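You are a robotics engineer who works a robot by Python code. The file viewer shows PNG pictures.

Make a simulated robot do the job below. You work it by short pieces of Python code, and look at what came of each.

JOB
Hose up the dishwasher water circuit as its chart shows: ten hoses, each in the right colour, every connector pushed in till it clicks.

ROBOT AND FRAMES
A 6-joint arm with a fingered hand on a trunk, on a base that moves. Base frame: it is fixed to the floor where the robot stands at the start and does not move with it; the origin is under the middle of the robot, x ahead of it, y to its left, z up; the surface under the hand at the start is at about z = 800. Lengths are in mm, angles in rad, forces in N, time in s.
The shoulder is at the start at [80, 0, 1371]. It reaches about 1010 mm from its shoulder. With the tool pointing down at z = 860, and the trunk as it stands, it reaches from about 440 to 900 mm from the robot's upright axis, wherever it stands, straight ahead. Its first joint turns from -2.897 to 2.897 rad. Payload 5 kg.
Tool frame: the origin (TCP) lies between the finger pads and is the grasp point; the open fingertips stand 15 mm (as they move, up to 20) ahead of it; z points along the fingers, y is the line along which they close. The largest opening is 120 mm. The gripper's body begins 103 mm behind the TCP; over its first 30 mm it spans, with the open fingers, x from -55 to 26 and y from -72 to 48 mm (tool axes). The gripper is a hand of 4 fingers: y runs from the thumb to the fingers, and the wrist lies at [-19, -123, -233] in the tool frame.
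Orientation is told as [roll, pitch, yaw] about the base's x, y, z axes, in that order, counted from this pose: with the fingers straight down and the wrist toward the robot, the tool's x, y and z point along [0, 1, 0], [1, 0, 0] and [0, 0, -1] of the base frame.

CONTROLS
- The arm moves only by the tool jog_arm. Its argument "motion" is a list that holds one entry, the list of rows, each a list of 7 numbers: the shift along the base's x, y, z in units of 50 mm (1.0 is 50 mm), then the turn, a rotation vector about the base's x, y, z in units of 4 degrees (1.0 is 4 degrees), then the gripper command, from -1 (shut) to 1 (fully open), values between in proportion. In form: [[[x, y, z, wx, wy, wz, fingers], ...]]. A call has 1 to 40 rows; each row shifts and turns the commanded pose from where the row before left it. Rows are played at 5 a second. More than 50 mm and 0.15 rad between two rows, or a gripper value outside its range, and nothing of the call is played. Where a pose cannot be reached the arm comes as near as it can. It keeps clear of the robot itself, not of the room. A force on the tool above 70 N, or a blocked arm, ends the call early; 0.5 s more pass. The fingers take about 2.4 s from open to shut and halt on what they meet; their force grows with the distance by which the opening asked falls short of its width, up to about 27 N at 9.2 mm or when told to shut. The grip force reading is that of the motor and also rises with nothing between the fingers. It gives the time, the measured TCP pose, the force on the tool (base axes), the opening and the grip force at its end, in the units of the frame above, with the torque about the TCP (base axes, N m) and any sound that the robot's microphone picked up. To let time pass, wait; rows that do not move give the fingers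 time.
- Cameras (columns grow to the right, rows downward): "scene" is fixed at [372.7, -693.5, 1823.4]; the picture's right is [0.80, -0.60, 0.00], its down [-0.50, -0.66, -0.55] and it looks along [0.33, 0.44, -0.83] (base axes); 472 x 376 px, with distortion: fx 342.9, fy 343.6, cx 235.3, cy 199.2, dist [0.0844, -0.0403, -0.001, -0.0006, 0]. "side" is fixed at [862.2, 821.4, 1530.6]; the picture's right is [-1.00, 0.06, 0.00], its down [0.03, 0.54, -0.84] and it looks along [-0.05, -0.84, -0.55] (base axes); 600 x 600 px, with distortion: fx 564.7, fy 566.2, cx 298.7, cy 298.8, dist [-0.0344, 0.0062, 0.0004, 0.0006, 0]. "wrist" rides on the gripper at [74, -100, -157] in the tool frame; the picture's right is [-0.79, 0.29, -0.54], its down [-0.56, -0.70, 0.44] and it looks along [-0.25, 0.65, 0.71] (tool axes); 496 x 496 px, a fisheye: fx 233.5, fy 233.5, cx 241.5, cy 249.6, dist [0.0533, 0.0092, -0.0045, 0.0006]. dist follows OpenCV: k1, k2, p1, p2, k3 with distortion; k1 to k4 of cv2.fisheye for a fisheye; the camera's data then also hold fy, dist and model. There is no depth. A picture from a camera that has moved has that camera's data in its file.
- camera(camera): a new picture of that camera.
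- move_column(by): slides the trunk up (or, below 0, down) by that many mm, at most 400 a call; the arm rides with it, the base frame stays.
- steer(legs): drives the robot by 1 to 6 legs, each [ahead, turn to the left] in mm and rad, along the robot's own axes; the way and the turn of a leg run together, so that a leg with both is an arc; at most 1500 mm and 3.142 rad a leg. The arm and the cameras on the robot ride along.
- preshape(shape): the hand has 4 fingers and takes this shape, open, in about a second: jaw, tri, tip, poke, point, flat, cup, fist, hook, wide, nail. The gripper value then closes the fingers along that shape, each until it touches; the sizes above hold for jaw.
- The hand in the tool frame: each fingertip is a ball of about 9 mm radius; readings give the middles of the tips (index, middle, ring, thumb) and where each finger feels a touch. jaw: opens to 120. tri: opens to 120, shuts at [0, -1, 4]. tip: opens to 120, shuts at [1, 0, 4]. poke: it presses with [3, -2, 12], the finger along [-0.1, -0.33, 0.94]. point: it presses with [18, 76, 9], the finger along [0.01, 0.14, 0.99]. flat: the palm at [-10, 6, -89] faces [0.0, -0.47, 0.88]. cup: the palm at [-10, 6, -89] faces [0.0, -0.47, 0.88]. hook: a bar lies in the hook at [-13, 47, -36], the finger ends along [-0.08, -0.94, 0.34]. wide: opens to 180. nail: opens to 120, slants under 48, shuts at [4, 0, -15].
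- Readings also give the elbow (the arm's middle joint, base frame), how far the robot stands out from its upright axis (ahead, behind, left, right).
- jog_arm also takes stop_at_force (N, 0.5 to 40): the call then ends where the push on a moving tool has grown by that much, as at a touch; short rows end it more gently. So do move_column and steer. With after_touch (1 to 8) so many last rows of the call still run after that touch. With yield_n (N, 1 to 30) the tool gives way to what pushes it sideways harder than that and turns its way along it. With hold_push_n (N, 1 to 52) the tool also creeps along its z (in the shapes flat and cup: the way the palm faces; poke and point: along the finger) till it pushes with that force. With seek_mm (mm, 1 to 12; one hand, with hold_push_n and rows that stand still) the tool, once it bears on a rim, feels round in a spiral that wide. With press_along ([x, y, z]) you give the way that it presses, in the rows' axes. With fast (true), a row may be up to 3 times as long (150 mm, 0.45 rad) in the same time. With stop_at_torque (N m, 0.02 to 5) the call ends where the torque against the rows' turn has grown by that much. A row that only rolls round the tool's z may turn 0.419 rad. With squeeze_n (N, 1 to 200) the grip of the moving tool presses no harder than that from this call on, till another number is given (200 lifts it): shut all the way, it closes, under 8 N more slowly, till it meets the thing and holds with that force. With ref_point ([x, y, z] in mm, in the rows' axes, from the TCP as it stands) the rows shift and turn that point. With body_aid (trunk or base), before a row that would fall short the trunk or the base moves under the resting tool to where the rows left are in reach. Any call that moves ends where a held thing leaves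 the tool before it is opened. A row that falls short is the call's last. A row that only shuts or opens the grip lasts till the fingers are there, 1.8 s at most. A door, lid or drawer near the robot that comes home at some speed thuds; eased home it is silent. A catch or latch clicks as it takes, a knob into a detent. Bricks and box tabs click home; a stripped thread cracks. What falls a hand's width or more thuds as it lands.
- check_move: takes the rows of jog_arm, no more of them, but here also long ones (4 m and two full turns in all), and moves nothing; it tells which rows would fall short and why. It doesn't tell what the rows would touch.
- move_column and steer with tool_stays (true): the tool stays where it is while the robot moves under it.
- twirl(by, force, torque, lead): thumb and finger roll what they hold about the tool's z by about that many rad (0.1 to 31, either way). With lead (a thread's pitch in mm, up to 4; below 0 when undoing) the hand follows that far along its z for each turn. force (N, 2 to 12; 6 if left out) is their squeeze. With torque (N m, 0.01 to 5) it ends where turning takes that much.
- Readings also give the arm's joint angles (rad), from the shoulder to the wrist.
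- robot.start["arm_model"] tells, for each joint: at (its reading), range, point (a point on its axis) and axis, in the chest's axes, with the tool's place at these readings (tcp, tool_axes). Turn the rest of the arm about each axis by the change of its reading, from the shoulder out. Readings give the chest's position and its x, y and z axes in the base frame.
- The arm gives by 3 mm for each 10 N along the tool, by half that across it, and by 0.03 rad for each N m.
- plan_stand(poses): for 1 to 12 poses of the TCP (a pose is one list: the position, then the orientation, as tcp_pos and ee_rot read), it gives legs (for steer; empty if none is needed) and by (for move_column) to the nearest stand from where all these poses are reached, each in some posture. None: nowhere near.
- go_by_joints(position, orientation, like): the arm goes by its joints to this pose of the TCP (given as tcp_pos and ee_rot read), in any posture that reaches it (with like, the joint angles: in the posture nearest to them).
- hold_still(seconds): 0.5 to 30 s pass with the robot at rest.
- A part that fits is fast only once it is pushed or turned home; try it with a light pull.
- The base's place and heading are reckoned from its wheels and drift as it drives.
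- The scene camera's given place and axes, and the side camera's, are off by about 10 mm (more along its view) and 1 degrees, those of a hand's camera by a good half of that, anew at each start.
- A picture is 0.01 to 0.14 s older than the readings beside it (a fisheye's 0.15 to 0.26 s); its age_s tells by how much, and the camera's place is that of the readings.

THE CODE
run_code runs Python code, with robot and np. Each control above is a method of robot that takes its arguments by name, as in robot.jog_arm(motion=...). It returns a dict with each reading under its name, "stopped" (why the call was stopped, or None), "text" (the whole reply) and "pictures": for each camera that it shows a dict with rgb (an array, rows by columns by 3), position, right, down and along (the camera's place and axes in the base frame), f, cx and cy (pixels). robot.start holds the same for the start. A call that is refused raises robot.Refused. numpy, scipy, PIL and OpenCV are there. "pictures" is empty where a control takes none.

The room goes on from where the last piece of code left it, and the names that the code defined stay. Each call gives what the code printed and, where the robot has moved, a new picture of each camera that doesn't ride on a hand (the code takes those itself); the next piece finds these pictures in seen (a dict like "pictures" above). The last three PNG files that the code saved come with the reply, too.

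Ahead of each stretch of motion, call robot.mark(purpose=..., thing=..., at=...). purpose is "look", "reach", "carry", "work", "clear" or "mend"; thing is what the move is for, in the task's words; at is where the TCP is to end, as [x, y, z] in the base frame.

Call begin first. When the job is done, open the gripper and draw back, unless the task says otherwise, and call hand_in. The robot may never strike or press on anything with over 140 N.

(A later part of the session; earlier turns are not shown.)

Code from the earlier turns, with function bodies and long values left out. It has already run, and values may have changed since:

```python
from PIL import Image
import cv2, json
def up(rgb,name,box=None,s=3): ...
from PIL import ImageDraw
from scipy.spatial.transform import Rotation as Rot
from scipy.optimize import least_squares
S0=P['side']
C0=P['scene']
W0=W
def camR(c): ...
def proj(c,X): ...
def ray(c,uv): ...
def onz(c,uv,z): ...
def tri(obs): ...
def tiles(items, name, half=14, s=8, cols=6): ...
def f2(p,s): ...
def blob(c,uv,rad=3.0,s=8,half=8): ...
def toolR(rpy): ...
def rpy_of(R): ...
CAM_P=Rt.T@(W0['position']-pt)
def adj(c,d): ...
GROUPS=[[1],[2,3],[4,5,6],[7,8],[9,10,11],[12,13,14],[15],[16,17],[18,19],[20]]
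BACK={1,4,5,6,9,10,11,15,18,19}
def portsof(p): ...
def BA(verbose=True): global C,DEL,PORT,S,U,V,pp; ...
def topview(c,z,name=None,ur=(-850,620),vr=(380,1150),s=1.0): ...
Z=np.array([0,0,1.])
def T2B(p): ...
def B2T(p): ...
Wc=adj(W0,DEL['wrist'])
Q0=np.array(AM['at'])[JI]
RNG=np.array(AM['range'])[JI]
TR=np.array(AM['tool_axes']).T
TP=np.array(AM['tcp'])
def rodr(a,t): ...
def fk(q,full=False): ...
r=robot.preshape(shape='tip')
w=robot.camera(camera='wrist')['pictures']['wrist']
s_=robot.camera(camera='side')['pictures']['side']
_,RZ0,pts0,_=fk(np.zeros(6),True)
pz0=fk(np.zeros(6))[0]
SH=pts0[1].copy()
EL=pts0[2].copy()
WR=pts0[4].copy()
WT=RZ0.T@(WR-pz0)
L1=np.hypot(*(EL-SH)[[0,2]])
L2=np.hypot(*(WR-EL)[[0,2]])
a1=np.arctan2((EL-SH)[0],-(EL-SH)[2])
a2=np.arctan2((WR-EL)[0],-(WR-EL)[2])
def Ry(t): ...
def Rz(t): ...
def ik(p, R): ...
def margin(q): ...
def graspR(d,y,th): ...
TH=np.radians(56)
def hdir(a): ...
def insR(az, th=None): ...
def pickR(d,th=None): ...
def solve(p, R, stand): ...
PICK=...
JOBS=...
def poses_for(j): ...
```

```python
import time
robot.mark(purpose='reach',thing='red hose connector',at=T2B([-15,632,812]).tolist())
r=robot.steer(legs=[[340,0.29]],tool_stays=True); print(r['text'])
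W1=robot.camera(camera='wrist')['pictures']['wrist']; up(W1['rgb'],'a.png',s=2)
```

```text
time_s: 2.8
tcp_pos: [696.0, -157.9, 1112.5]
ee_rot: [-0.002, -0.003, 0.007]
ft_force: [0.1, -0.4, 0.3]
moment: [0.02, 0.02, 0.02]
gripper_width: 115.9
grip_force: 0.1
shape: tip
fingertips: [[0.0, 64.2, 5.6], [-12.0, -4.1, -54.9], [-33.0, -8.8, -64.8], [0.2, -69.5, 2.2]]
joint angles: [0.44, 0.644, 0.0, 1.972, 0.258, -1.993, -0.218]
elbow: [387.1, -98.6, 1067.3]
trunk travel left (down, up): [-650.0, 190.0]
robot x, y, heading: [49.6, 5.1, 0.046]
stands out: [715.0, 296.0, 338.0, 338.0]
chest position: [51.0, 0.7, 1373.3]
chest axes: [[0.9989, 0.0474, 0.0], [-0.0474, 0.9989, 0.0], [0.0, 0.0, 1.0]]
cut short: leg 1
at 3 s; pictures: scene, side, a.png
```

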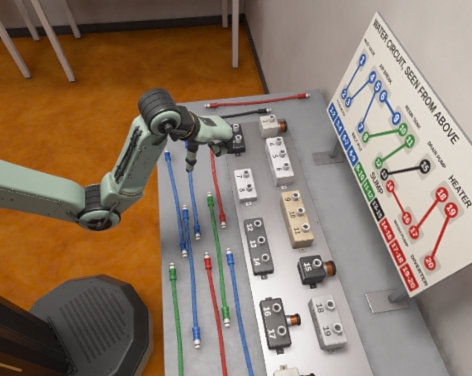

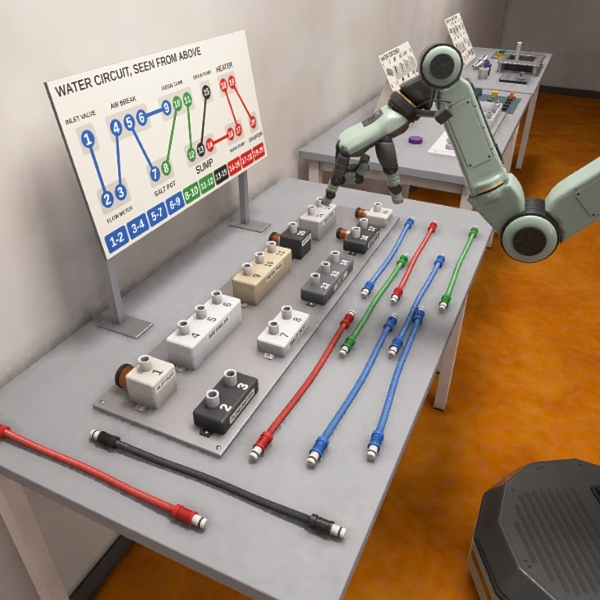

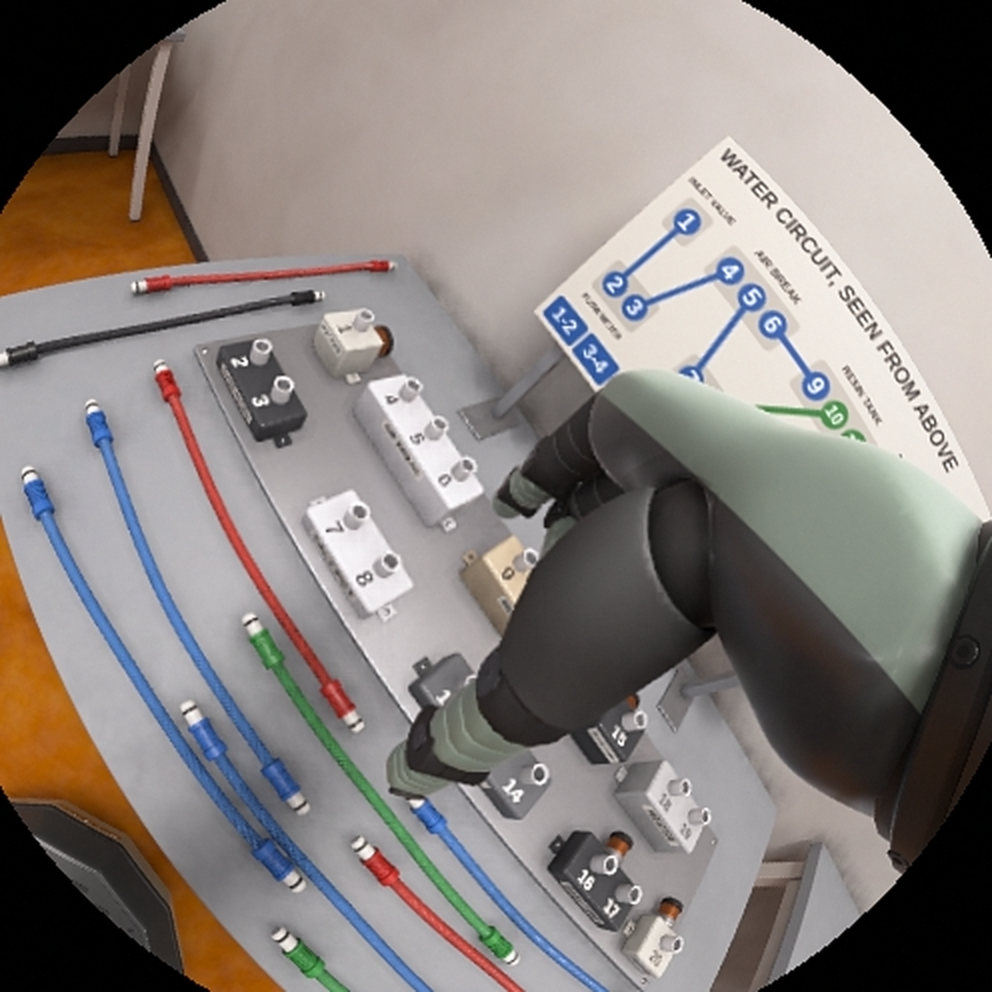

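```python
from scipy.spatial.transform import Slerp
from scipy.interpolate import CubicSpline, PchipInterpolator
LAST=r; GRIP=1.0
def pose(r=None):
    r=r or LAST; return np.array(r['tcp_pos'],float),toolR(r['ee_rot'])
def chest(r=None):
    r=r or LAST; return np.array(r['chest position'],float),np.array(r['chest axes'],float).T
def qof(p,R,ch=None):
    o,Rc=ch or chest(); s=ik(Rc.T@(p-o),Rc.T@R)
    if not s: return None
    return s[0] if s[0][4]<0 else s[1]
def gw(w): return float(np.clip(w/60-1,-1,1))
def plan(wps,step=35.,astep=0.13,start=None,smooth=True,ease=True):
    # wps: list of (p,R,grip or None); returns rows and the poses along them
    p0,Ra=start or pose(); Ps=[p0]; Rs=[Ra]; Gs=[GRIP]
    for p,R,g in wps:
        Ps.append(np.array(p,float) if p is not None else Ps[-1]); Rs.append(R if R is not None else Rs[-1]); Gs.append(Gs[-1] if g is None else g)
    Ps=np.array(Ps); rot=Rot.from_matrix(np.array(Rs))
    t=[0]
    for i in range(1,len(Ps)):
        t.append(t[-1]+max(np.linalg.norm(Ps[i]-Ps[i-1])/step,(rot[i]*rot[i-1].inv()).magnitude()/astep,0.3))
    t=np.array(t); sl=Slerp(t,rot)
    Pt=B2T(Ps)
    fp=PchipInterpolator(t,Pt) if (smooth and len(t)>2) else (lambda x: np.stack([np.interp(x,t,Pt[:,k]) for k in range(3)],-1))
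    n=max(1,int(np.ceil(t[-1]))+(1 if ease and t[-1]>2 else 0))
    while True:
        w=np.ones(n)
        if ease and n>3: w[0]=0.55; w[-1]=0.45
        ts=np.r_[0,np.cumsum(w)]/w.sum()*t[-1]; ts[-1]=t[-1]
        pp_=T2B(fp(ts)); rr=sl(ts); gg=np.interp(ts,t,Gs)
        dp=np.diff(pp_,axis=0); dr=(rr[1:]*rr[:-1].inv()).as_rotvec()
        if np.linalg.norm(dp,axis=1).max()<49.5 and np.linalg.norm(dr,axis=1).max()<0.148: break
        n+=1
    rows=np.c_[dp/50,dr/np.radians(4),gg[1:]]
    return rows,pp_[1:],rr[1:].as_matrix()
def report(ps,Rs,ch=None):
    qs=[qof(p,R,ch) for p,R in zip(ps,Rs)]
    if any(q is None for q in qs): print('UNREACHABLE rows',[i for i,q in enumerate(qs) if q is None]); return False
    qs=np.array(qs); m=np.minimum(qs-RNG[:,0],RNG[:,1]-qs).min(0)
    print(len(qs),'rows; qmin',qs.min(0).round(2),'qmax',qs.max(0).round(2),'max dq',np.abs(np.diff(qs,axis=0)).max().round(2) if len(qs)>1 else 0)
    return m.min()>0.02
def brief(r):
    p,R=pose(r)
    print('t',r['time_s'],'tcp(T)',B2T(p).round(1),'F(T)',B2T(r['ft_force']).round(1),'M(T)',B2T(r['moment']).round(2),'w',r['gripper_width'],'gf',r['grip_force'],'tips',r['fingertips'][0],r['fingertips'][3],'stopped',r['stopped'])
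    known=('time_s','tcp_pos','ee_rot','ft_force','moment','gripper_width','grip_force','shape','fingertips','joint angles','elbow','trunk travel','robot x','stands out','chest')
    for l in r['text'].split('\n'):
        if not l.startswith(known): print('   |',l)
def jog(rows,**kw):
    global LAST,GRIP
    rows=np.array(rows,float); r=robot.jog_arm(motion=[rows.tolist()],**kw); LAST=r; GRIP=float(rows[-1,6]); brief(r); return r
def go(wps,step=35.,astep=0.13,dry=False,smooth=True,ease=True,still=0,**kw):
    rows,ps,Rs=plan(wps,step,astep,smooth=smooth,ease=ease)
    ok=report(ps,Rs)
    if still: rows=np.r_[rows,[[0,0,0,0,0,0,rows[-1,6]]]*still]
    if dry:
        print(robot.check_move(motion=[rows.tolist()])['text']); return rows,ps,Rs
    assert ok and len(rows)<=40
    r=jog(rows,**kw); p,R=pose()
    print('   err(T)',B2T(p-ps[-1]).round(1),'rot',Rot.from_matrix(R@Rs[-1].T).as_rotvec().round(3),'q',r['joint angles'])
    return r
print(qof(*pose()),LAST['joint angles'])
def standch(u,v,h,z=1372.):
    hh=hdir(h); return T2B([u,v,z]),np.c_[hh,np.cross(Z,hh),Z]
Rp=pickR(-U)
for z in (812,860,900):
    p=T2B([-13,632,z])
    print(z,[ (None if qof(p,Rp,standch(*s)) is None else qof(p,Rp,standch(*s))[4].round(2)) for s in [(-23,45,121),(-80,130,125),(-140,200,130),(-202,272,135)]])
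```

```text
[ 0.439  0.645  1.977  0.259 -1.999 -0.215] [0.44, 0.644, 0.0, 1.972, 0.258, -1.993, -0.218]
812 [np.float64(-1.35), np.float64(-1.52), np.float64(-1.69), np.float64(-1.84)]
860 [np.float64(-1.45), np.float64(-1.62), np.float64(-1.78), np.float64(-1.93)]
900 [np.float64(-1.53), np.float64(-1.7), np.float64(-1.85), np.float64(-2.0)]
at 3 s; pictures: none, as the robot has not moved
```

```python
robot.mark(purpose='reach',thing='red hose, first connector',at=T2B([-13,632,815]).tolist())
r=go([(T2B([-30,636,930]),Slerp([0,1],Rot.from_matrix([pose()[1],Rp]))(0.85).as_matrix(),gw(45)),(T2B([-8,631,862]),Rp,gw(34))],step=40)
def wpic(): return robot.camera(camera='wrist')['pictures']['wrist']
W2=wpic(); up(W2['rgb'],'a.png',s=2.5)
```

```text
10 rows; qmin [ 0.49  0.18  1.7   0.3  -1.98 -0.19] qmax [ 1.02  0.61  2.04  0.74 -1.46 -0.1 ] max dq 0.09
t 6.0 tcp(T) [ -7.7 631.5 862.6] F(T) [-0.3  0.3  0.3] M(T) [0.03 0.03 0.01] w 32.5 gf 0.0 tips [1.9, 26.0, 4.6] [0.0, -27.5, 4.2] stopped None
   | joints allow a turn about the tool's z of: [1.396, -1.571]
   err(T) [0.3 0.5 0.6] rot [-0.001  0.002  0.001] q [1.018, 0.18, 0.0, 1.7, 0.744, -1.461, -0.195]
at 6 s; pictures: scene, side, a.png
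```

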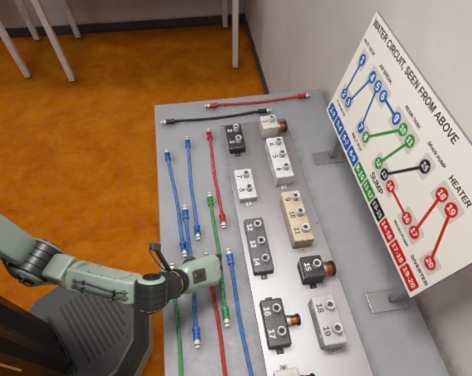

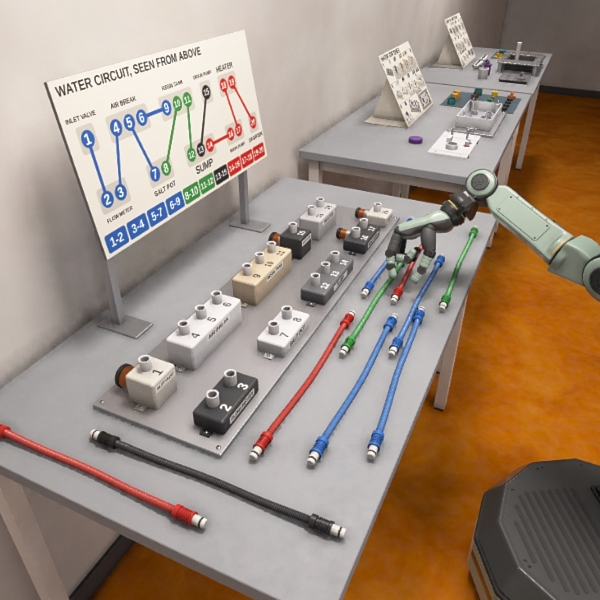

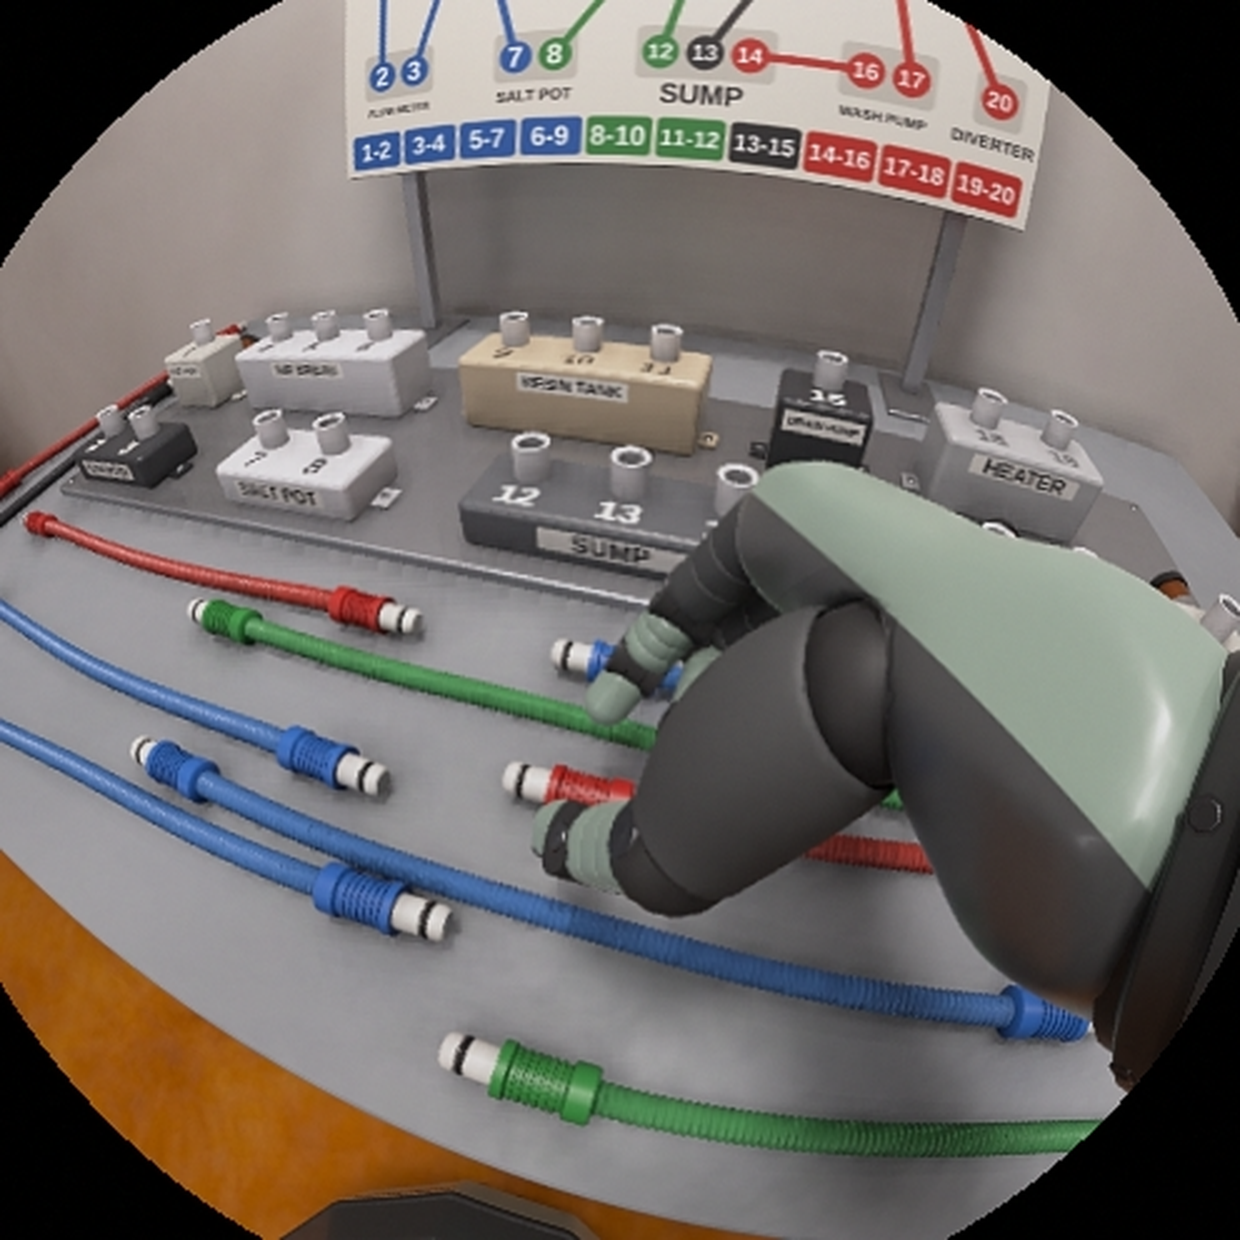

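```python
up(W2['rgb'],'a.png',box=(190,115,350,215),s=9)
up(W2['rgb'],'b.png',box=(115,290,275,460),s=7)
W2a=adj(W2,DEL['wrist'])
tiles([(k,W2a,proj(W2a,PORT[k])[0]) for k in (2,3,5,6,7,8,9,10,11,12,13,14,15,18,19,20)],'c.png',half=15,s=8)
print(W2['position'],pose()[0]+pose()[1]@CAM_P)
```

```text
[ 458.8 -269.6 1035.2] [ 457.858 -268.024 1035.972]
at 6 s; pictures: a.png, b.png, c.png
```

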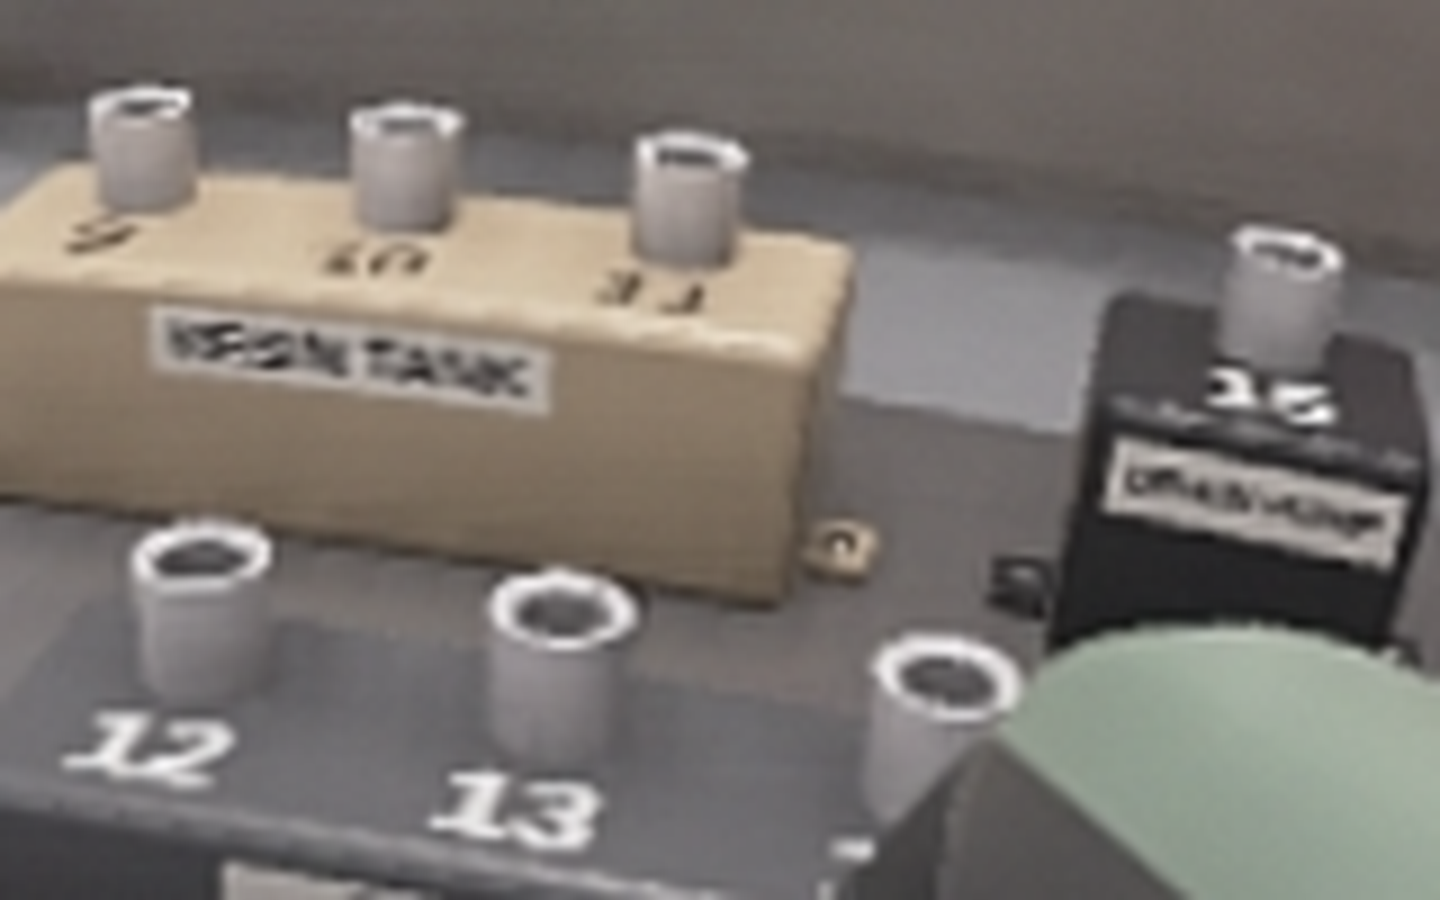

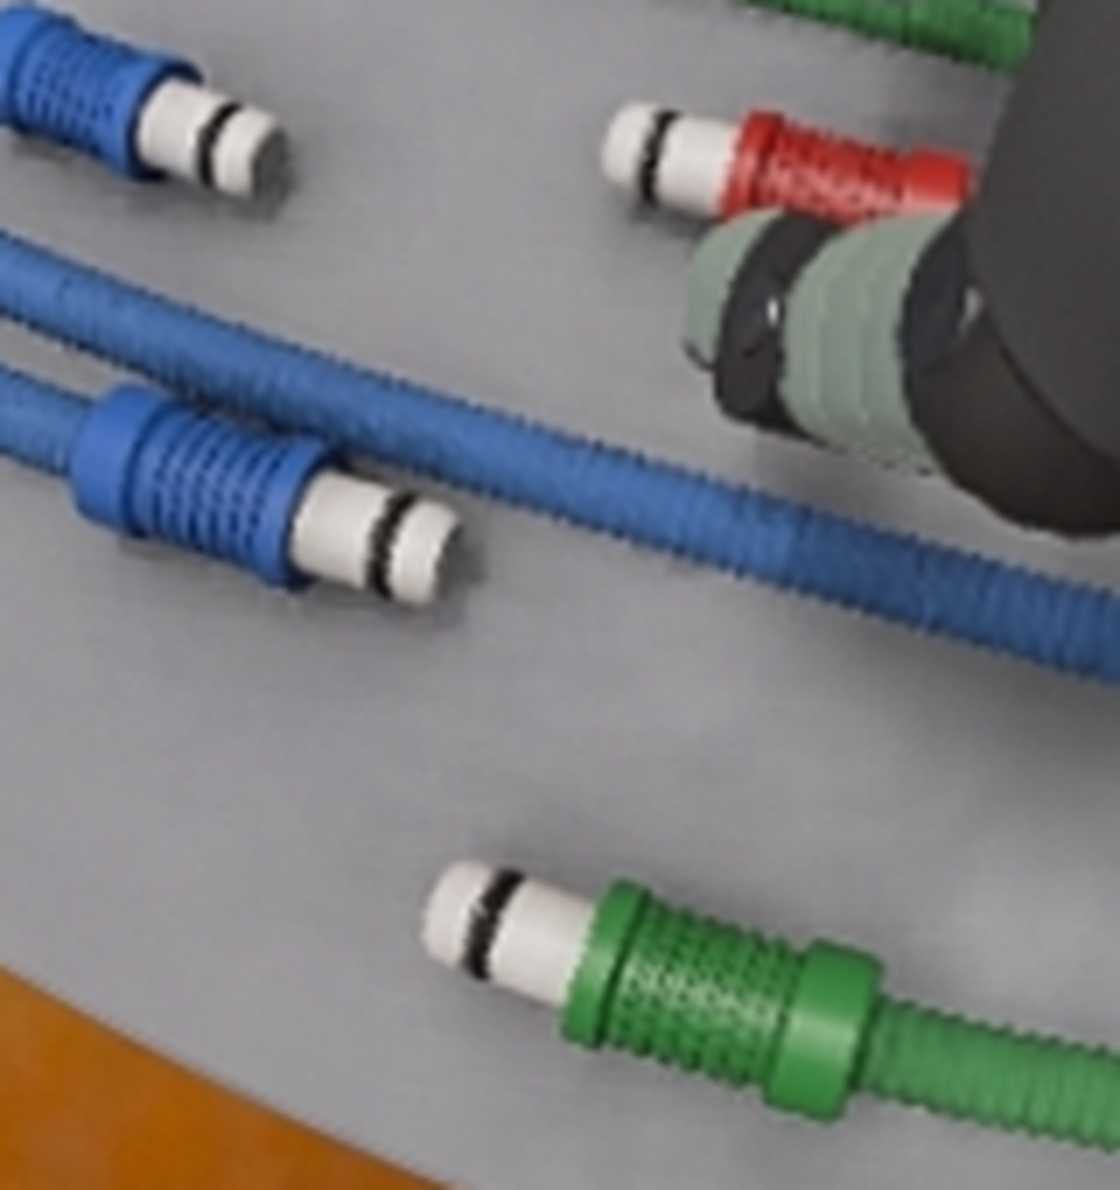

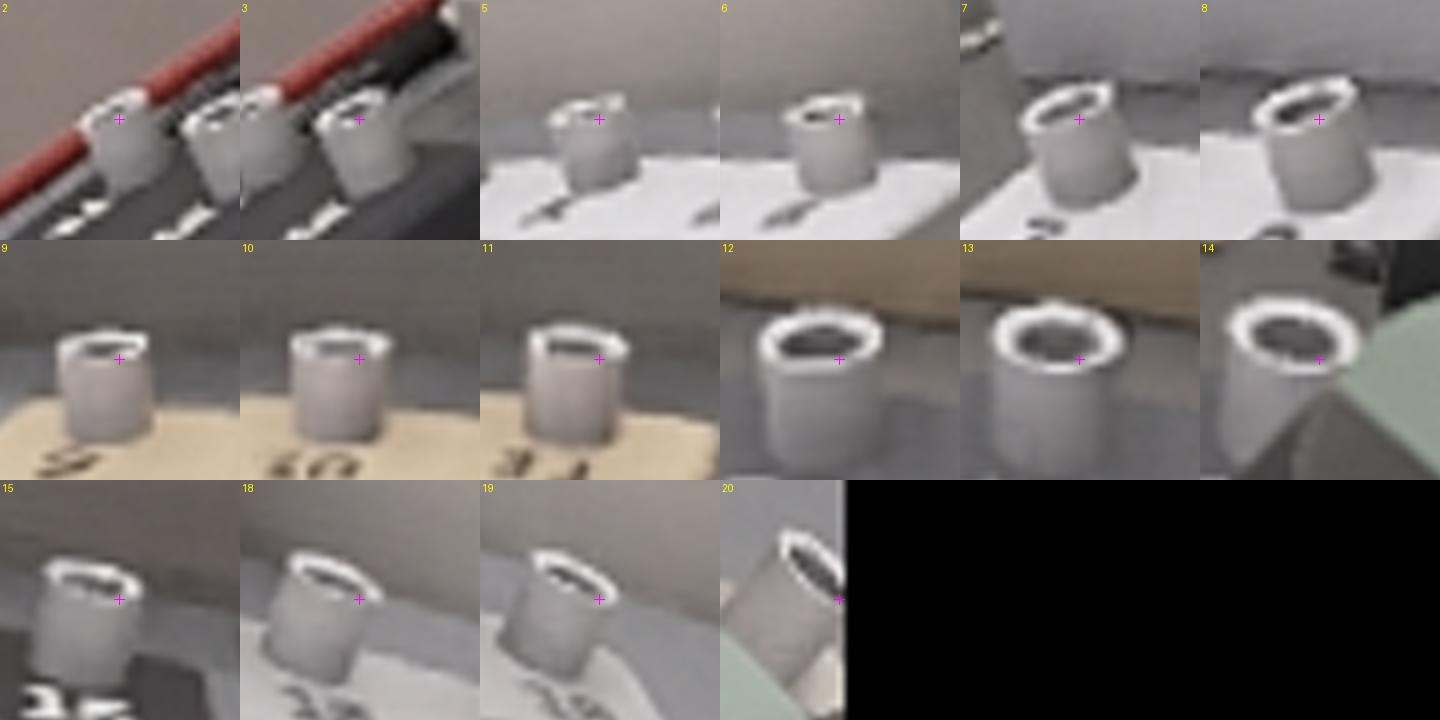

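```python
def roi_rays(c,uv,half,ss=3):
    x0,y0=int(round(uv[0]))-half,int(round(uv[1]))-half; n=2*half+1
    g=(np.arange(n*ss)+0.5)/ss-0.5
    xx,yy=np.meshgrid(x0+g,y0+g); return x0,y0,n,ray(c,np.c_[xx.ravel(),yy.ravel()])
def cast(o,rays,p,d,segs):
    # segs: (s0,s1,r,label_side,label_cap) along d from p
    w=o-p; wd=w@d; rd=rays@d; wp=w-wd*d; rp=rays-rd[:,None]*d
    A=(rp*rp).sum(1)+1e-12; B=rp@wp; C0_=wp@wp
    tb=np.full(len(rays),1e9); lab=np.zeros(len(rays),int); 
    for s0,s1,r_,ls,lc in segs:
        D=B*B-A*(C0_-r_*r_); t=(-B-np.sqrt(np.maximum(D,0)))/A; s=wd+t*rd
        m=(D>0)&(s>=s0)&(s<=s1)&(t<tb)&(t>0); tb[m]=t[m]; lab[m]=ls
        for sc in (s0,s1):
            t=(sc-wd)/np.where(np.abs(rd)<1e-9,1e-9,rd); m=(A*t*t+2*B*t+C0_<r_*r_)&(t<tb)&(t>0); tb[m]=t[m]; lab[m]=lc
    return lab,tb
RO,RI=11.4,7.7
def crop(rgb,x0,y0,n):
    return cv2.getRectSubPix(rgb.astype(np.float32),(n,n),(x0+(n-1)/2,y0+(n-1)/2))
def find_port(c,X,search=4,ro=None,ri=None):
    ro=ro or RO; ri=ri or RI
    uv=proj(c,X)[0]; H,Wd=c['rgb'].shape[:2]; dist=np.linalg.norm(X-c['position'])
    half=int(16*c['f']/dist*1.3)+3
    if not(half<uv[0]<Wd-half and half<uv[1]<H-half) or (X-c['position'])@c['along']<0.15*dist: return None
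    ss=5; x0,y0,n,rays=roi_rays(c,uv,half,ss)
    lab,_=cast(c['position'],rays,X,Z,[(-9,0,ro,1,2),(-1,0.01,ri,3,3)]); lab=lab.reshape(n*ss,n*ss)
    T=np.array([0.5,0.5,1,0.15],np.float32)[lab]; T=cv2.GaussianBlur(T,(0,0),0.6*ss)
    M=cv2.dilate((lab>=2).astype(np.uint8),np.ones((3,3),np.uint8),iterations=3); M=np.maximum(M,(lab==1).astype(np.uint8))
    g=crop(c['rgb'],x0-search,y0-search,n+2*search).mean(2); g=cv2.resize(g,None,fx=ss,fy=ss,interpolation=cv2.INTER_CUBIC)
    res=cv2.matchTemplate(g,T,cv2.TM_CCOEFF_NORMED,mask=M.astype(np.float32)); res=np.nan_to_num(res,nan=-1,posinf=-1,neginf=-1)
    iy,ix=np.unravel_index(res.argmax(),res.shape); dx=dy=0
    if not(0<ix<res.shape[1]-1 and 0<iy<res.shape[0]-1): return uv,0.
    a,b,cc=res[iy,ix-1:ix+2]; dx=0.5*(a-cc)/(a-2*b+cc); a,b,cc=res[iy-1:iy+2,ix]; dy=0.5*(a-cc)/(a-2*b+cc)
    return uv+np.array([ix+dx,iy+dy])/ss-search,float(res.max())
for ro,ri in ((11,7.5),(11.5,7.5),(12,7.5),(11.5,8),(12,8),(11,8),(12,8.5)):
    print(ro,ri,np.mean([find_port(W2a,PORT[k],5,ro,ri)[1] for k in (7,8,11,12,13,15)]).round(3),np.mean([find_port(S,PORT[k],3,ro,ri)[1] for k in (2,3,7,12,13)]).round(3))
S2=seen['side']; C2=seen['scene']
for nm,c in (('W2',W2a),('W1',adj(W1,DEL['wrist'])),('W0',Wc),('S',adj(S2,DEL['side'])),('C',adj(C2,DEL['scene']))):
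    print(nm,end=' ')
    for k in PORT:
        f=find_port(c,PORT[k],5 if nm[0]=='W' else 3)
        if f: print(k,(f[0]-proj(c,PORT[k])[0]).round(1).tolist(),round(f[1],2),end='; ')
    print()
print(pose()[1].T@(W2['position']-pose()[0]),camR(W2)@pose()[1])
```

```text
11 7.5 0.771 0.863
11.5 7.5 0.738 0.854
12 7.5 0.693 0.84
11.5 8 0.683 0.813
12 8 0.637 0.797
11 8 0.717 0.823
12 8.5 0.553 0.73
W2 1 [0.0, 0.0] 0.0; 2 [0.0, 0.0] 0.0; 3 [-0.9, -0.8] 0.36; 4 [0.0, 0.0] 0.0; 5 [-1.4, -0.7] 0.38; 6 [-2.1, -0.7] 0.49; 7 [-1.6, -1.2] 0.67; 8 [-1.9, -1.4] 0.75; 9 [-2.3, -1.2] 0.56; 10 [-2.5, -1.4] 0.57; 11 [-3.0, -1.4] 0.71; 12 [-2.6, -2.1] 0.83; 13 [-3.1, -2.4] 0.81; 14 [-3.2, -2.8] 0.86; 15 [-3.3, -1.9] 0.58; 16 [-2.9, -2.9] 0.39; 17 [-2.8, -3.0] 0.3; 18 [-3.0, -2.2] 0.64; 19 [-3.1, -2.5] 0.71; 
W1 1 [-0.4, 0.3] 0.92; 2 [-0.3, 0.9] 0.8; 3 [-0.2, 0.7] 0.83; 4 [-0.5, 0.3] 0.86; 5 [-0.5, 0.1] 0.91; 6 [-0.5, -0.0] 0.89; 7 [-0.2, 0.3] 0.9; 8 [-0.2, 0.0] 0.92; 9 [-0.8, -0.5] 0.54; 10 [-1.6, -3.3] 0.17; 11 [0.0, 0.0] 0.0; 12 [-4.7, 4.8] 0.28; 13 [0.6, 1.8] 0.28; 14 [-0.1, -0.5] 0.89; 15 [-0.5, -0.8] 0.8; 16 [-0.1, -0.7] 0.84; 17 [-0.1, -0.7] 0.8; 18 [-0.3, -0.5] 0.88; 19 [-0.3, -0.9] 0.84; 20 [-0.2, -0.9] 0.88; 
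W0 1 [-0.1, -0.1] 0.9; 2 [0.2, -0.0] 0.78; 3 [0.1, 0.0] 0.82; 4 [-0.1, -0.2] 0.91; 5 [-0.1, -0.0] 0.87; 6 [0.1, -0.2] 0.91; 7 [0.1, -0.2] 0.91; 8 [0.1, -0.1] 0.92; 9 [0.0, -0.3] 0.92; 10 [0.0, 0.0] 0.0; 11 [1.7, 4.6] 0.11; 12 [0.0, 0.0] 0.0; 13 [1.2, 2.6] 0.29; 14 [0.2, -0.0] 0.92; 15 [0.1, -0.4] 0.75; 16 [0.1, -0.0] 0.84; 17 [0.2, 0.0] 0.84; 18 [0.2, 0.0] 0.92; 19 [0.0, -0.2] 0.82; 20 [0.0, -0.0] 0.9; 
S 1 [-0.3, -0.1] 0.91; 2 [-0.3, -0.2] 0.89; 3 [-0.2, -0.3] 0.84; 4 [-0.2, -0.2] 0.9; 5 [-0.2, -0.1] 0.86; 6 [-0.4, 0.0] 0.87; 7 [-0.0, -0.1] 0.87; 8 [-0.1, -0.1] 0.88; 9 [-0.2, -0.1] 0.87; 10 [-0.2, -0.1] 0.83; 11 [-0.7, 0.1] 0.7; 12 [-0.1, -0.1] 0.86; 13 [-0.2, -0.1] 0.79; 14 [-0.2, -0.2] 0.82; 15 [-0.3, -0.1] 0.71; 16 [-0.2, -0.0] 0.66; 17 [-0.1, 0.1] 0.62; 18 [-0.1, -0.0] 0.57; 19 [-0.0, -0.2] 0.83; 20 [-0.0, -0.1] 0.83; 
C 1 [0.1, 0.0] 0.84; 2 [-0.0, -0.2] 0.42; 3 [-0.1, 0.0] 0.64; 4 [0.2, 0.0] 0.81; 5 [0.1, -0.2] 0.83; 6 [0.0, -0.1] 0.8; 7 [-0.2, -0.2] 0.81; 8 [-0.1, -0.2] 0.82; 9 [-0.0, -0.1] 0.86; 10 [0.1, -0.2] 0.9; 11 [0.1, -0.2] 0.93; 12 [-0.0, -0.1] 0.9; 13 [-0.0, -0.2] 0.93; 14 [0.1, -0.1] 0.9; 15 [0.1, 0.1] 0.84; 16 [-0.0, -0.1] 0.92; 17 [0.1, -0.1] 0.94; 18 [0.2, -0.1] 0.93; 19 [0.2, -0.1] 0.93; 
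[  73.631  -99.949 -158.362] [[-0.79   0.289 -0.541]
 [-0.559 -0.701  0.442]
 [-0.252  0.652  0.715]]
at 6 s; pictures: none, as the robot has not moved
```

```python
RO,RI=11.0,7.5
UOFF={1:0,2:0,3:60,4:120,5:180,6:240,7:230,8:290,9:370,10:430,11:490,12:440,13:500,14:560,15:610,16:710,17:770,18:730,19:790,20:890}
def board(p):
    ang,x,y,zf,dz,dv,sc=p[:7]; u=np.array([np.cos(ang),np.sin(ang),0]); v=np.array([-u[1],u[0],0]); out={}
    for i,g in enumerate(GROUPS):
        for k in g: out[k]=np.array([x,y,zf])+u*((UOFF[k]-440)*sc+p[7+i])+((v*dv+Z*dz) if k in BACK else 0)
    return out
BP=np.r_[pp[0],PORT[12],28,140,1,np.zeros(10)]
STANDS=[np.zeros(3),np.zeros(3)]; STANDC=[np.zeros(3),np.array([50,5,0.])]; STANDS_SG=[None,(2,0.004)]; CUR=1
def stT(s,cen):
    R=rodr(Z,s[2]); return R,cen-R@cen+[s[0],s[1],0]
def xcam(c,R,t):
    c=dict(c); c['position']=R@c['position']+t
    for k in ('right','down','along'): c[k]=R@c[k]
    return c
PICS=[]   # dict(kind,cam,stand,obs{port:uv},d)
def fixcam(kind,c,stand=None,d=None):
    c=adj(c,DEL[kind])
    if kind=='wrist':
        stand=CUR if stand is None else stand
        c=xcam(c,*stT(STANDS[stand],STANDC[stand]))
        if d is not None: c=adj(c,d)
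    return c
def detect(ca,search=4,thr=0.68,skip=()):
    obs={}
    for k in PORT:
        if k in skip: continue
        f=find_port(ca,PORT[k],search)
        if f and f[1]>thr: obs[k]=f[0]
    return obs
def addpic(kind,c,stand=None,search=4,thr=0.68,skip=()):
    stand=CUR if stand is None else stand
    obs=detect(fixcam(kind,c,stand),search,thr,skip)
    PICS.append(dict(kind=kind,cam={k:v for k,v in c.items()},stand=stand,obs=obs,d=np.zeros(6),extra=[])); return PICS[-1]
def BA2(verbose=True):
    global BP,PORT,S,C
    wp=[p for p in PICS if p['kind']=='wrist']; ns=len(STANDS)
    x0=np.r_[DEL['side'],DEL['scene'],DEL['wrist'],BP,np.ravel(STANDS[1:]),np.ravel([p['d'] for p in wp])]
    def unpack(x):
        return dict(zip(('side','scene','wrist'),x[:18].reshape(3,6))),x[18:35],[np.zeros(3)]+list(x[35:35+3*(ns-1)].reshape(-1,3)),x[35+3*(ns-1):].reshape(-1,6)
    def f(x):
        D,bp,sts,ds=unpack(x); Pt=board(bp); r=[]; j=0
        for p in PICS:
            c=adj(p['cam'],D[p['kind']])
            if p['kind']=='wrist':
                c=adj(xcam(c,*stT(sts[p['stand']],STANDC[p['stand']])),ds[j]); r+=[ds[j][:3]/0.7,ds[j][3:]/0.002]; j+=1
            if p['obs']: r.append(((proj(c,[Pt[k] for k in p['obs']])-np.array(list(p['obs'].values())))/0.2).ravel())
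            for X,uv,sg in p['extra']: r.append((proj(c,X)[0]-uv)/sg)
        for k,sc in (('side',1),('scene',1),('wrist',0.55)): r+=[D[k][:3]/(np.array([6,6,10])*sc),D[k][3:]/(0.011*sc)]
        r+=[np.array([(bp[4]-28)/0.5,(bp[5]-140)/0.5,(bp[6]-1)/0.001]),bp[7:]/0.3]
        for i in range(1,ns): r+=[(sts[i][:2]-sts[i-1][:2])/STANDS_SG[i][0],(sts[i][2:]-sts[i-1][2:])/STANDS_SG[i][1]]
        return np.concatenate(r)
    s=least_squares(f,x0,x_scale='jac',loss='soft_l1',f_scale=2,max_nfev=25)
    D,BP,sts,ds=unpack(s.x); DEL.update(D); STANDS[:]=sts; PORT=board(BP)
    for p,d in zip(wp,ds): p['d']=d
    S=adj(S0,DEL['side']); C=adj(C0,DEL['scene']); sd=np.sqrt(np.diag(np.linalg.inv(s.jac.T@s.jac)))
    if verbose: print('rms',np.sqrt(np.mean(s.fun**2)).round(2),'wrist',DEL['wrist'].round(4),'+-',sd[12:18],'\nboard',BP[:7],B2T(PORT[12]),'+-',sd[19:22],'\nstands',STANDS,'\nd',ds[-4:])
def camof(p): return fixcam(p['kind'],p['cam'],p['stand'],p['d'])
addpic('side',S2,thr=0.6); addpic('scene',C2,thr=0.6); addpic('wrist',W0,0); addpic('wrist',W1,1); pW2=addpic('wrist',W2,1,search=5,thr=0.55)
print([len(p['obs']) for p in PICS]); BA2(); print(DEL)
```

```text
[19, 18, 16, 15, 12]
rms 2.17 wrist [ 5.391 -1.908  2.405 -0.005  0.    -0.003] +- [1.695 1.591 3.935 0.002 0.003 0.002] 
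board [  -2.063  762.827 -294.333  866.598   27.98   139.845    1.   ] [-102.643  811.154  866.598] +- [3.382 1.896 2.829] 
stands [array([0., 0., 0.]), array([-1.039,  0.654, -0.001])] 
d [[-0.284  0.323  0.752 -0.     0.001  0.   ]
 [ 0.234 -0.651 -0.415 -0.001 -0.001 -0.001]
 [ 0.238  0.195 -0.229  0.     0.     0.001]]
{'side': array([-0.649, -4.025, -4.271,  0.004,  0.002,  0.008]), 'scene': array([-3.695, -1.866,  3.289, -0.006, -0.004,  0.001]), 'wrist': array([ 5.39 , -1.908,  2.405, -0.005,  0.   , -0.003])}
at 6 s; pictures: none, as the robot has not moved
```

```python
def resid(p): 
    c=camof(p); return {k:(uv-proj(c,PORT[k])[0]) for k,uv in p['obs'].items()}
def prune(thr=1.0):
    for p in PICS:
        for k,e in resid(p).items():
            if np.linalg.norm(e)>thr: print('drop',p['kind'],k,e.round(1)); del p['obs'][k]
for p in PICS: print(p['kind'],{k:e.round(1).tolist() for k,e in resid(p).items()})
prune(); BA2()
```

```text
side {1: [0.0, 0.0], 2: [-0.1, 0.1], 3: [0.0, -0.0], 4: [0.0, -0.0], 5: [0.1, -0.0], 6: [-0.0, 0.1], 7: [0.1, -0.0], 8: [0.0, -0.0], 9: [0.0, -0.0], 10: [0.1, -0.1], 11: [-0.3, 0.1], 12: [-0.0, 0.0], 13: [-0.1, -0.0], 14: [-0.0, -0.1], 15: [-0.1, -0.0], 16: [-0.1, 0.0], 17: [0.0, 0.1], 19: [0.1, -0.0], 20: [0.1, -0.0]}
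scene {1: [-0.0, 0.1], 3: [-0.1, 0.1], 4: [0.1, 0.0], 5: [0.1, -0.1], 6: [-0.0, 0.0], 7: [-0.0, -0.1], 8: [-0.0, -0.0], 9: [-0.1, 0.0], 10: [-0.0, -0.0], 11: [-0.1, 0.0], 12: [0.0, -0.1], 13: [0.0, -0.1], 14: [0.0, -0.0], 15: [0.0, 0.3], 16: [0.0, -0.0], 17: [0.1, 0.0], 18: [0.0, -0.0], 19: [-0.1, 0.0]}
wrist {1: [-0.2, -0.0], 2: [0.1, -0.1], 3: [-0.0, 0.0], 4: [-0.2, -0.1], 5: [-0.1, 0.1], 6: [0.1, 0.1], 7: [0.1, -0.1], 8: [0.2, -0.0], 9: [0.0, -0.1], 14: [-0.0, 0.0], 15: [0.0, -0.1], 16: [-0.0, 0.0], 17: [0.1, 0.0], 18: [0.0, 0.1], 19: [-0.1, 0.0], 20: [-0.0, 0.1]}
wrist {1: [0.0, -0.1], 2: [-0.1, 0.2], 3: [-0.0, 0.1], 4: [-0.1, -0.1], 5: [-0.1, -0.1], 6: [-0.0, -0.0], 7: [0.1, 0.1], 8: [0.1, -0.0], 14: [0.0, 0.0], 15: [-0.0, -0.1], 16: [-0.0, -0.0], 17: [-0.0, 0.0], 18: [-0.0, 0.2], 19: [0.0, -0.1], 20: [-0.1, -0.0]}
wrist {1: [5.7, -2.4], 7: [-0.2, 0.2], 8: [-0.1, 0.2], 9: [-0.1, 0.0], 10: [0.1, 0.0], 11: [-0.1, 0.2], 12: [-0.0, 0.0], 13: [-0.0, 0.0], 14: [0.3, -0.1], 15: [-0.1, -0.0], 18: [0.0, -0.0], 19: [-0.1, -0.1]}
drop wrist 1 [ 5.7 -2.4]
rms 0.4 wrist [ 4.861 -1.146  2.527 -0.006 -0.    -0.004] +- [1.669 1.566 3.928 0.002 0.003 0.002] 
board [  -2.063  762.456 -294.523  866.237   27.971  139.782    1.   ] [-102.436  810.917  866.237] +- [3.366 1.88  2.821] 
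stands [array([0., 0., 0.]), array([-0.715,  0.941, -0.001])] 
d [[-0.235  0.332  0.665 -0.     0.001  0.001]
 [ 0.23  -0.585 -0.628 -0.001 -0.001 -0.001]
 [ 0.182  0.167  0.012  0.    -0.    -0.   ]]
at 6 s; pictures: none, as the robot has not moved
```

```python
GC=35.0  # grip centre behind the tip
def csegs(dm=None):
    Ls,Lf,Lg,Lt,rs,rf,rg,so=dm if dm is not None else DM
    t=GC
    return [(t-1.5,t,rs-0.8,1,5),(t-Ls,t-1.5,rs,1,1),(t-so-1.0,t-so+1.0,rs+0.3,2,2),(t-Lf,t-Ls,rf,3,3),(t-Lg,t-Lf,rg,3,3),(t-Lt,t-Lg,rf,3,3),(t-Lt-10,t-Lt,6,4,4)]
DM=np.array([20,24,46,55,7.3,11,9.5,7.])
def perp(d):
    a=np.cross(d,Z) if abs(d[2])<0.9 else np.cross(d,U); a/=np.linalg.norm(a); return a,np.cross(d,a)
class View:
    def __init__(s,c,p,d,mask=None,wt=1.):
        s.c=c; dist=np.linalg.norm(p-c['position']); s.ss=3 if c['f']/dist>0.6 else 5; s.wt=wt
        uv=proj(c,p+3*d)[0]; s.half=int(48*c['f']/dist*1.15)+4
        s.x0,s.y0,s.n,s.rays=roi_rays(c,uv,s.half,s.ss); s.I=np.sqrt(crop(c['rgb'],s.x0,s.y0,s.n)/255.)
        yy,xx=np.mgrid[:s.n,:s.n]; H,Wd=c['rgb'].shape[:2]
        s.ok=(xx+s.x0>=0)&(xx+s.x0<Wd)&(yy+s.y0>=0)&(yy+s.y0<H)
        if mask is not None: s.ok&=~mask[np.clip(yy+s.y0,0,H-1),np.clip(xx+s.x0,0,Wd-1)]
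    def frac(s,p,d,dm=None):
        lab=np.zeros(len(s.rays),int); sub=getattr(s,'sub',slice(None))
        lab[sub]=cast(s.c['position'],s.rays[sub],p,d,csegs(dm))[0]; lab=lab.reshape(s.n*s.ss,-1)
        return np.stack([cv2.GaussianBlur(cv2.resize((lab==k).astype(np.float32),(s.n,s.n),interpolation=cv2.INTER_AREA),(0,0),0.6) for k in range(6)],-1)
    def setup(s,p,d,dm=None,band=3):
        s.sub=slice(None); A=s.frac(p,d,dm); sil=(A[...,0]<0.9).astype(np.uint8); k=np.ones((3,3),np.uint8)
        s.band=(cv2.dilate(sil,k,iterations=band)>0)&s.ok
        big=cv2.dilate(sil,k,iterations=band+2); s.sub=np.flatnonzero(np.kron(big,np.ones((s.ss,s.ss))).ravel())
        hole=np.maximum(cv2.dilate(sil,k,iterations=1),(~s.ok).astype(np.uint8))
        s.B=cv2.inpaint((s.I*255).clip(0,255).astype(np.uint8),hole,2,cv2.INPAINT_TELEA).astype(np.float32)/255
        s.col=np.zeros((5,3))
        for j in range(1,6):
            m=(A[...,j]>0.6*A[...,j].max())&s.ok&(A[...,j]>0.05)
            s.col[j-1]=np.median(s.I[m],0) if m.any() else s.col[0]
        m=(A[...,2]>0.05)&s.ok
        if m.any(): s.col[1]=s.col[0]*0.35
        s.band&=~(cv2.dilate((A[...,4]>0.3).astype(np.uint8),k,iterations=band+1).astype(bool)&~cv2.dilate((A[...,3]>0.3).astype(np.uint8),k,iterations=2).astype(bool))
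    def res(s,p,d,dm=None):
        A=s.frac(p,d,dm)[s.band]; e=s.I[s.band]-(A[:,1:]@s.col+A[:,:1]*s.B[s.band])
        m=e.mean(1,keepdims=True); return (np.c_[m*1.0,(e-m)*1.6]*s.wt).ravel()
def fit_conn(cams,p,d,masks=None,prior=None,its=3,fitdm=False,band=3):
    p=np.array(p,float); d=np.array(d,float); d/=np.linalg.norm(d); dm=DM.copy()
    masks=masks or [None]*len(cams)
    for it in range(its):
        vs=[View(c,p,d,m) for c,m in zip(cams,masks)]
        for v in vs: v.setup(p,d,dm,band=band if it==0 else 2)
        a,b=perp(d)
        def un(x):
            dd=d+(a*x[3]+b*x[4])/25; return p+x[:3],dd/np.linalg.norm(dd),(dm+x[5:] if fitdm else dm)
        def f(x):
            P_,D_,M_=un(x); r=[v.res(P_,D_,M_)/0.08 for v in vs]
            r=[np.sign(e)*np.sqrt(2*np.log1p(e*e/2)) for e in r]
            if prior: r.append(np.atleast_1d(prior(P_,D_)))
            return np.concatenate(r)
        n=5+(8 if fitdm else 0); x=np.zeros(n); r0=f(x)
        for k in range(7):
            J=np.stack([(f(x+h)-f(x-h))/0.7 for h in np.eye(n)*0.35],1)
            dx=-np.linalg.solve(J.T@J+0.5*np.eye(n),J.T@r0); best=None
            for al in (3,1.7,1,0.4):
                r1=f(x+al*dx)
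                if r1@r1<r0@r0 and (best is None or r1@r1<best[0]): best=(r1@r1,al,r1)
            if best is None: break
            x=x+best[1]*dx; r0=best[2]
            if np.abs(best[1]*dx).max()<0.04: break
        p,d,dm=un(x)
    if fitdm: print('dm',dm)
    return p,d
def show_conn(cams,p,d,name='a.png',size=480,extra=(),span=55):
    out=Image.new('RGB',(size*len(cams),size))
    for i,c in enumerate(cams):
        dist=np.linalg.norm(p-c['position']); uv=proj(c,p+5*d)[0]; s=size/(2*span*c['f']/dist)
        M=np.array([[s,0,size/2-0.5-s*uv[0]],[0,s,size/2-0.5-s*uv[1]]],float)
        im=cv2.warpAffine(c['rgb'],M,(size,size),flags=cv2.INTER_CUBIC)
        xx,yy=np.meshgrid(np.arange(size),np.arange(size)); rays=ray(c,np.c_[(xx.ravel()-M[0,2])/s,(yy.ravel()-M[1,2])/s])
        lab=cast(c['position'],rays,p,d,csegs())[0].reshape(size,size); lab[lab==5]=1
        e=(lab!=np.roll(lab,1,0))|(lab!=np.roll(lab,1,1)); im[e]=(255,255,0)
        im=Image.fromarray(im); dr=ImageDraw.Draw(im)
        for X in extra:
            q=proj(c,X)*s+M[:,2]
            if len(q)==1: dr.ellipse([q[0,0]-2,q[0,1]-2,q[0,0]+2,q[0,1]+2],fill=(0,255,255))
            else: dr.line([tuple(z) for z in q],fill=(0,255,255))
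        out.paste(im,(i*size,0))
    if name: out.save(name)
    return out
cW0,cW1,cW2=[camof(p) for p in PICS[2:5]]; cS=camof(PICS[0]); cC=camof(PICS[1])
t0=time.time()
pg,dg=fit_conn([cW2,cW0,C,S],T2B([6,526,813]),-U); print(B2T(pg),B2T(dg),time.time()-t0)
pg,dg=fit_conn([cW2,cW0],pg,dg,fitdm=True,its=2); print(B2T(pg),B2T(dg))
show_conn([cW2,cW0,C],pg,dg,'a.png')
pr,dr_=fit_conn([cW0,C,S],T2B([-13,636,813]),-U); print(B2T(pr),B2T(dr_))
show_conn([cW2,cW0,C],pr,dr_,'b.png');
```

```text
[  5.464 527.097 810.773] [-1.    -0.02   0.018] 6.178892612457275
dm [20.124 24.049 44.689 53.684  6.507 10.555  9.183  7.427]
[  5.315 527.08  812.115] [-0.999 -0.023  0.03 ]
[-13.455 637.668 811.842] [-0.999 -0.038  0.025]
at 6 s; pictures: a.png, b.png
```

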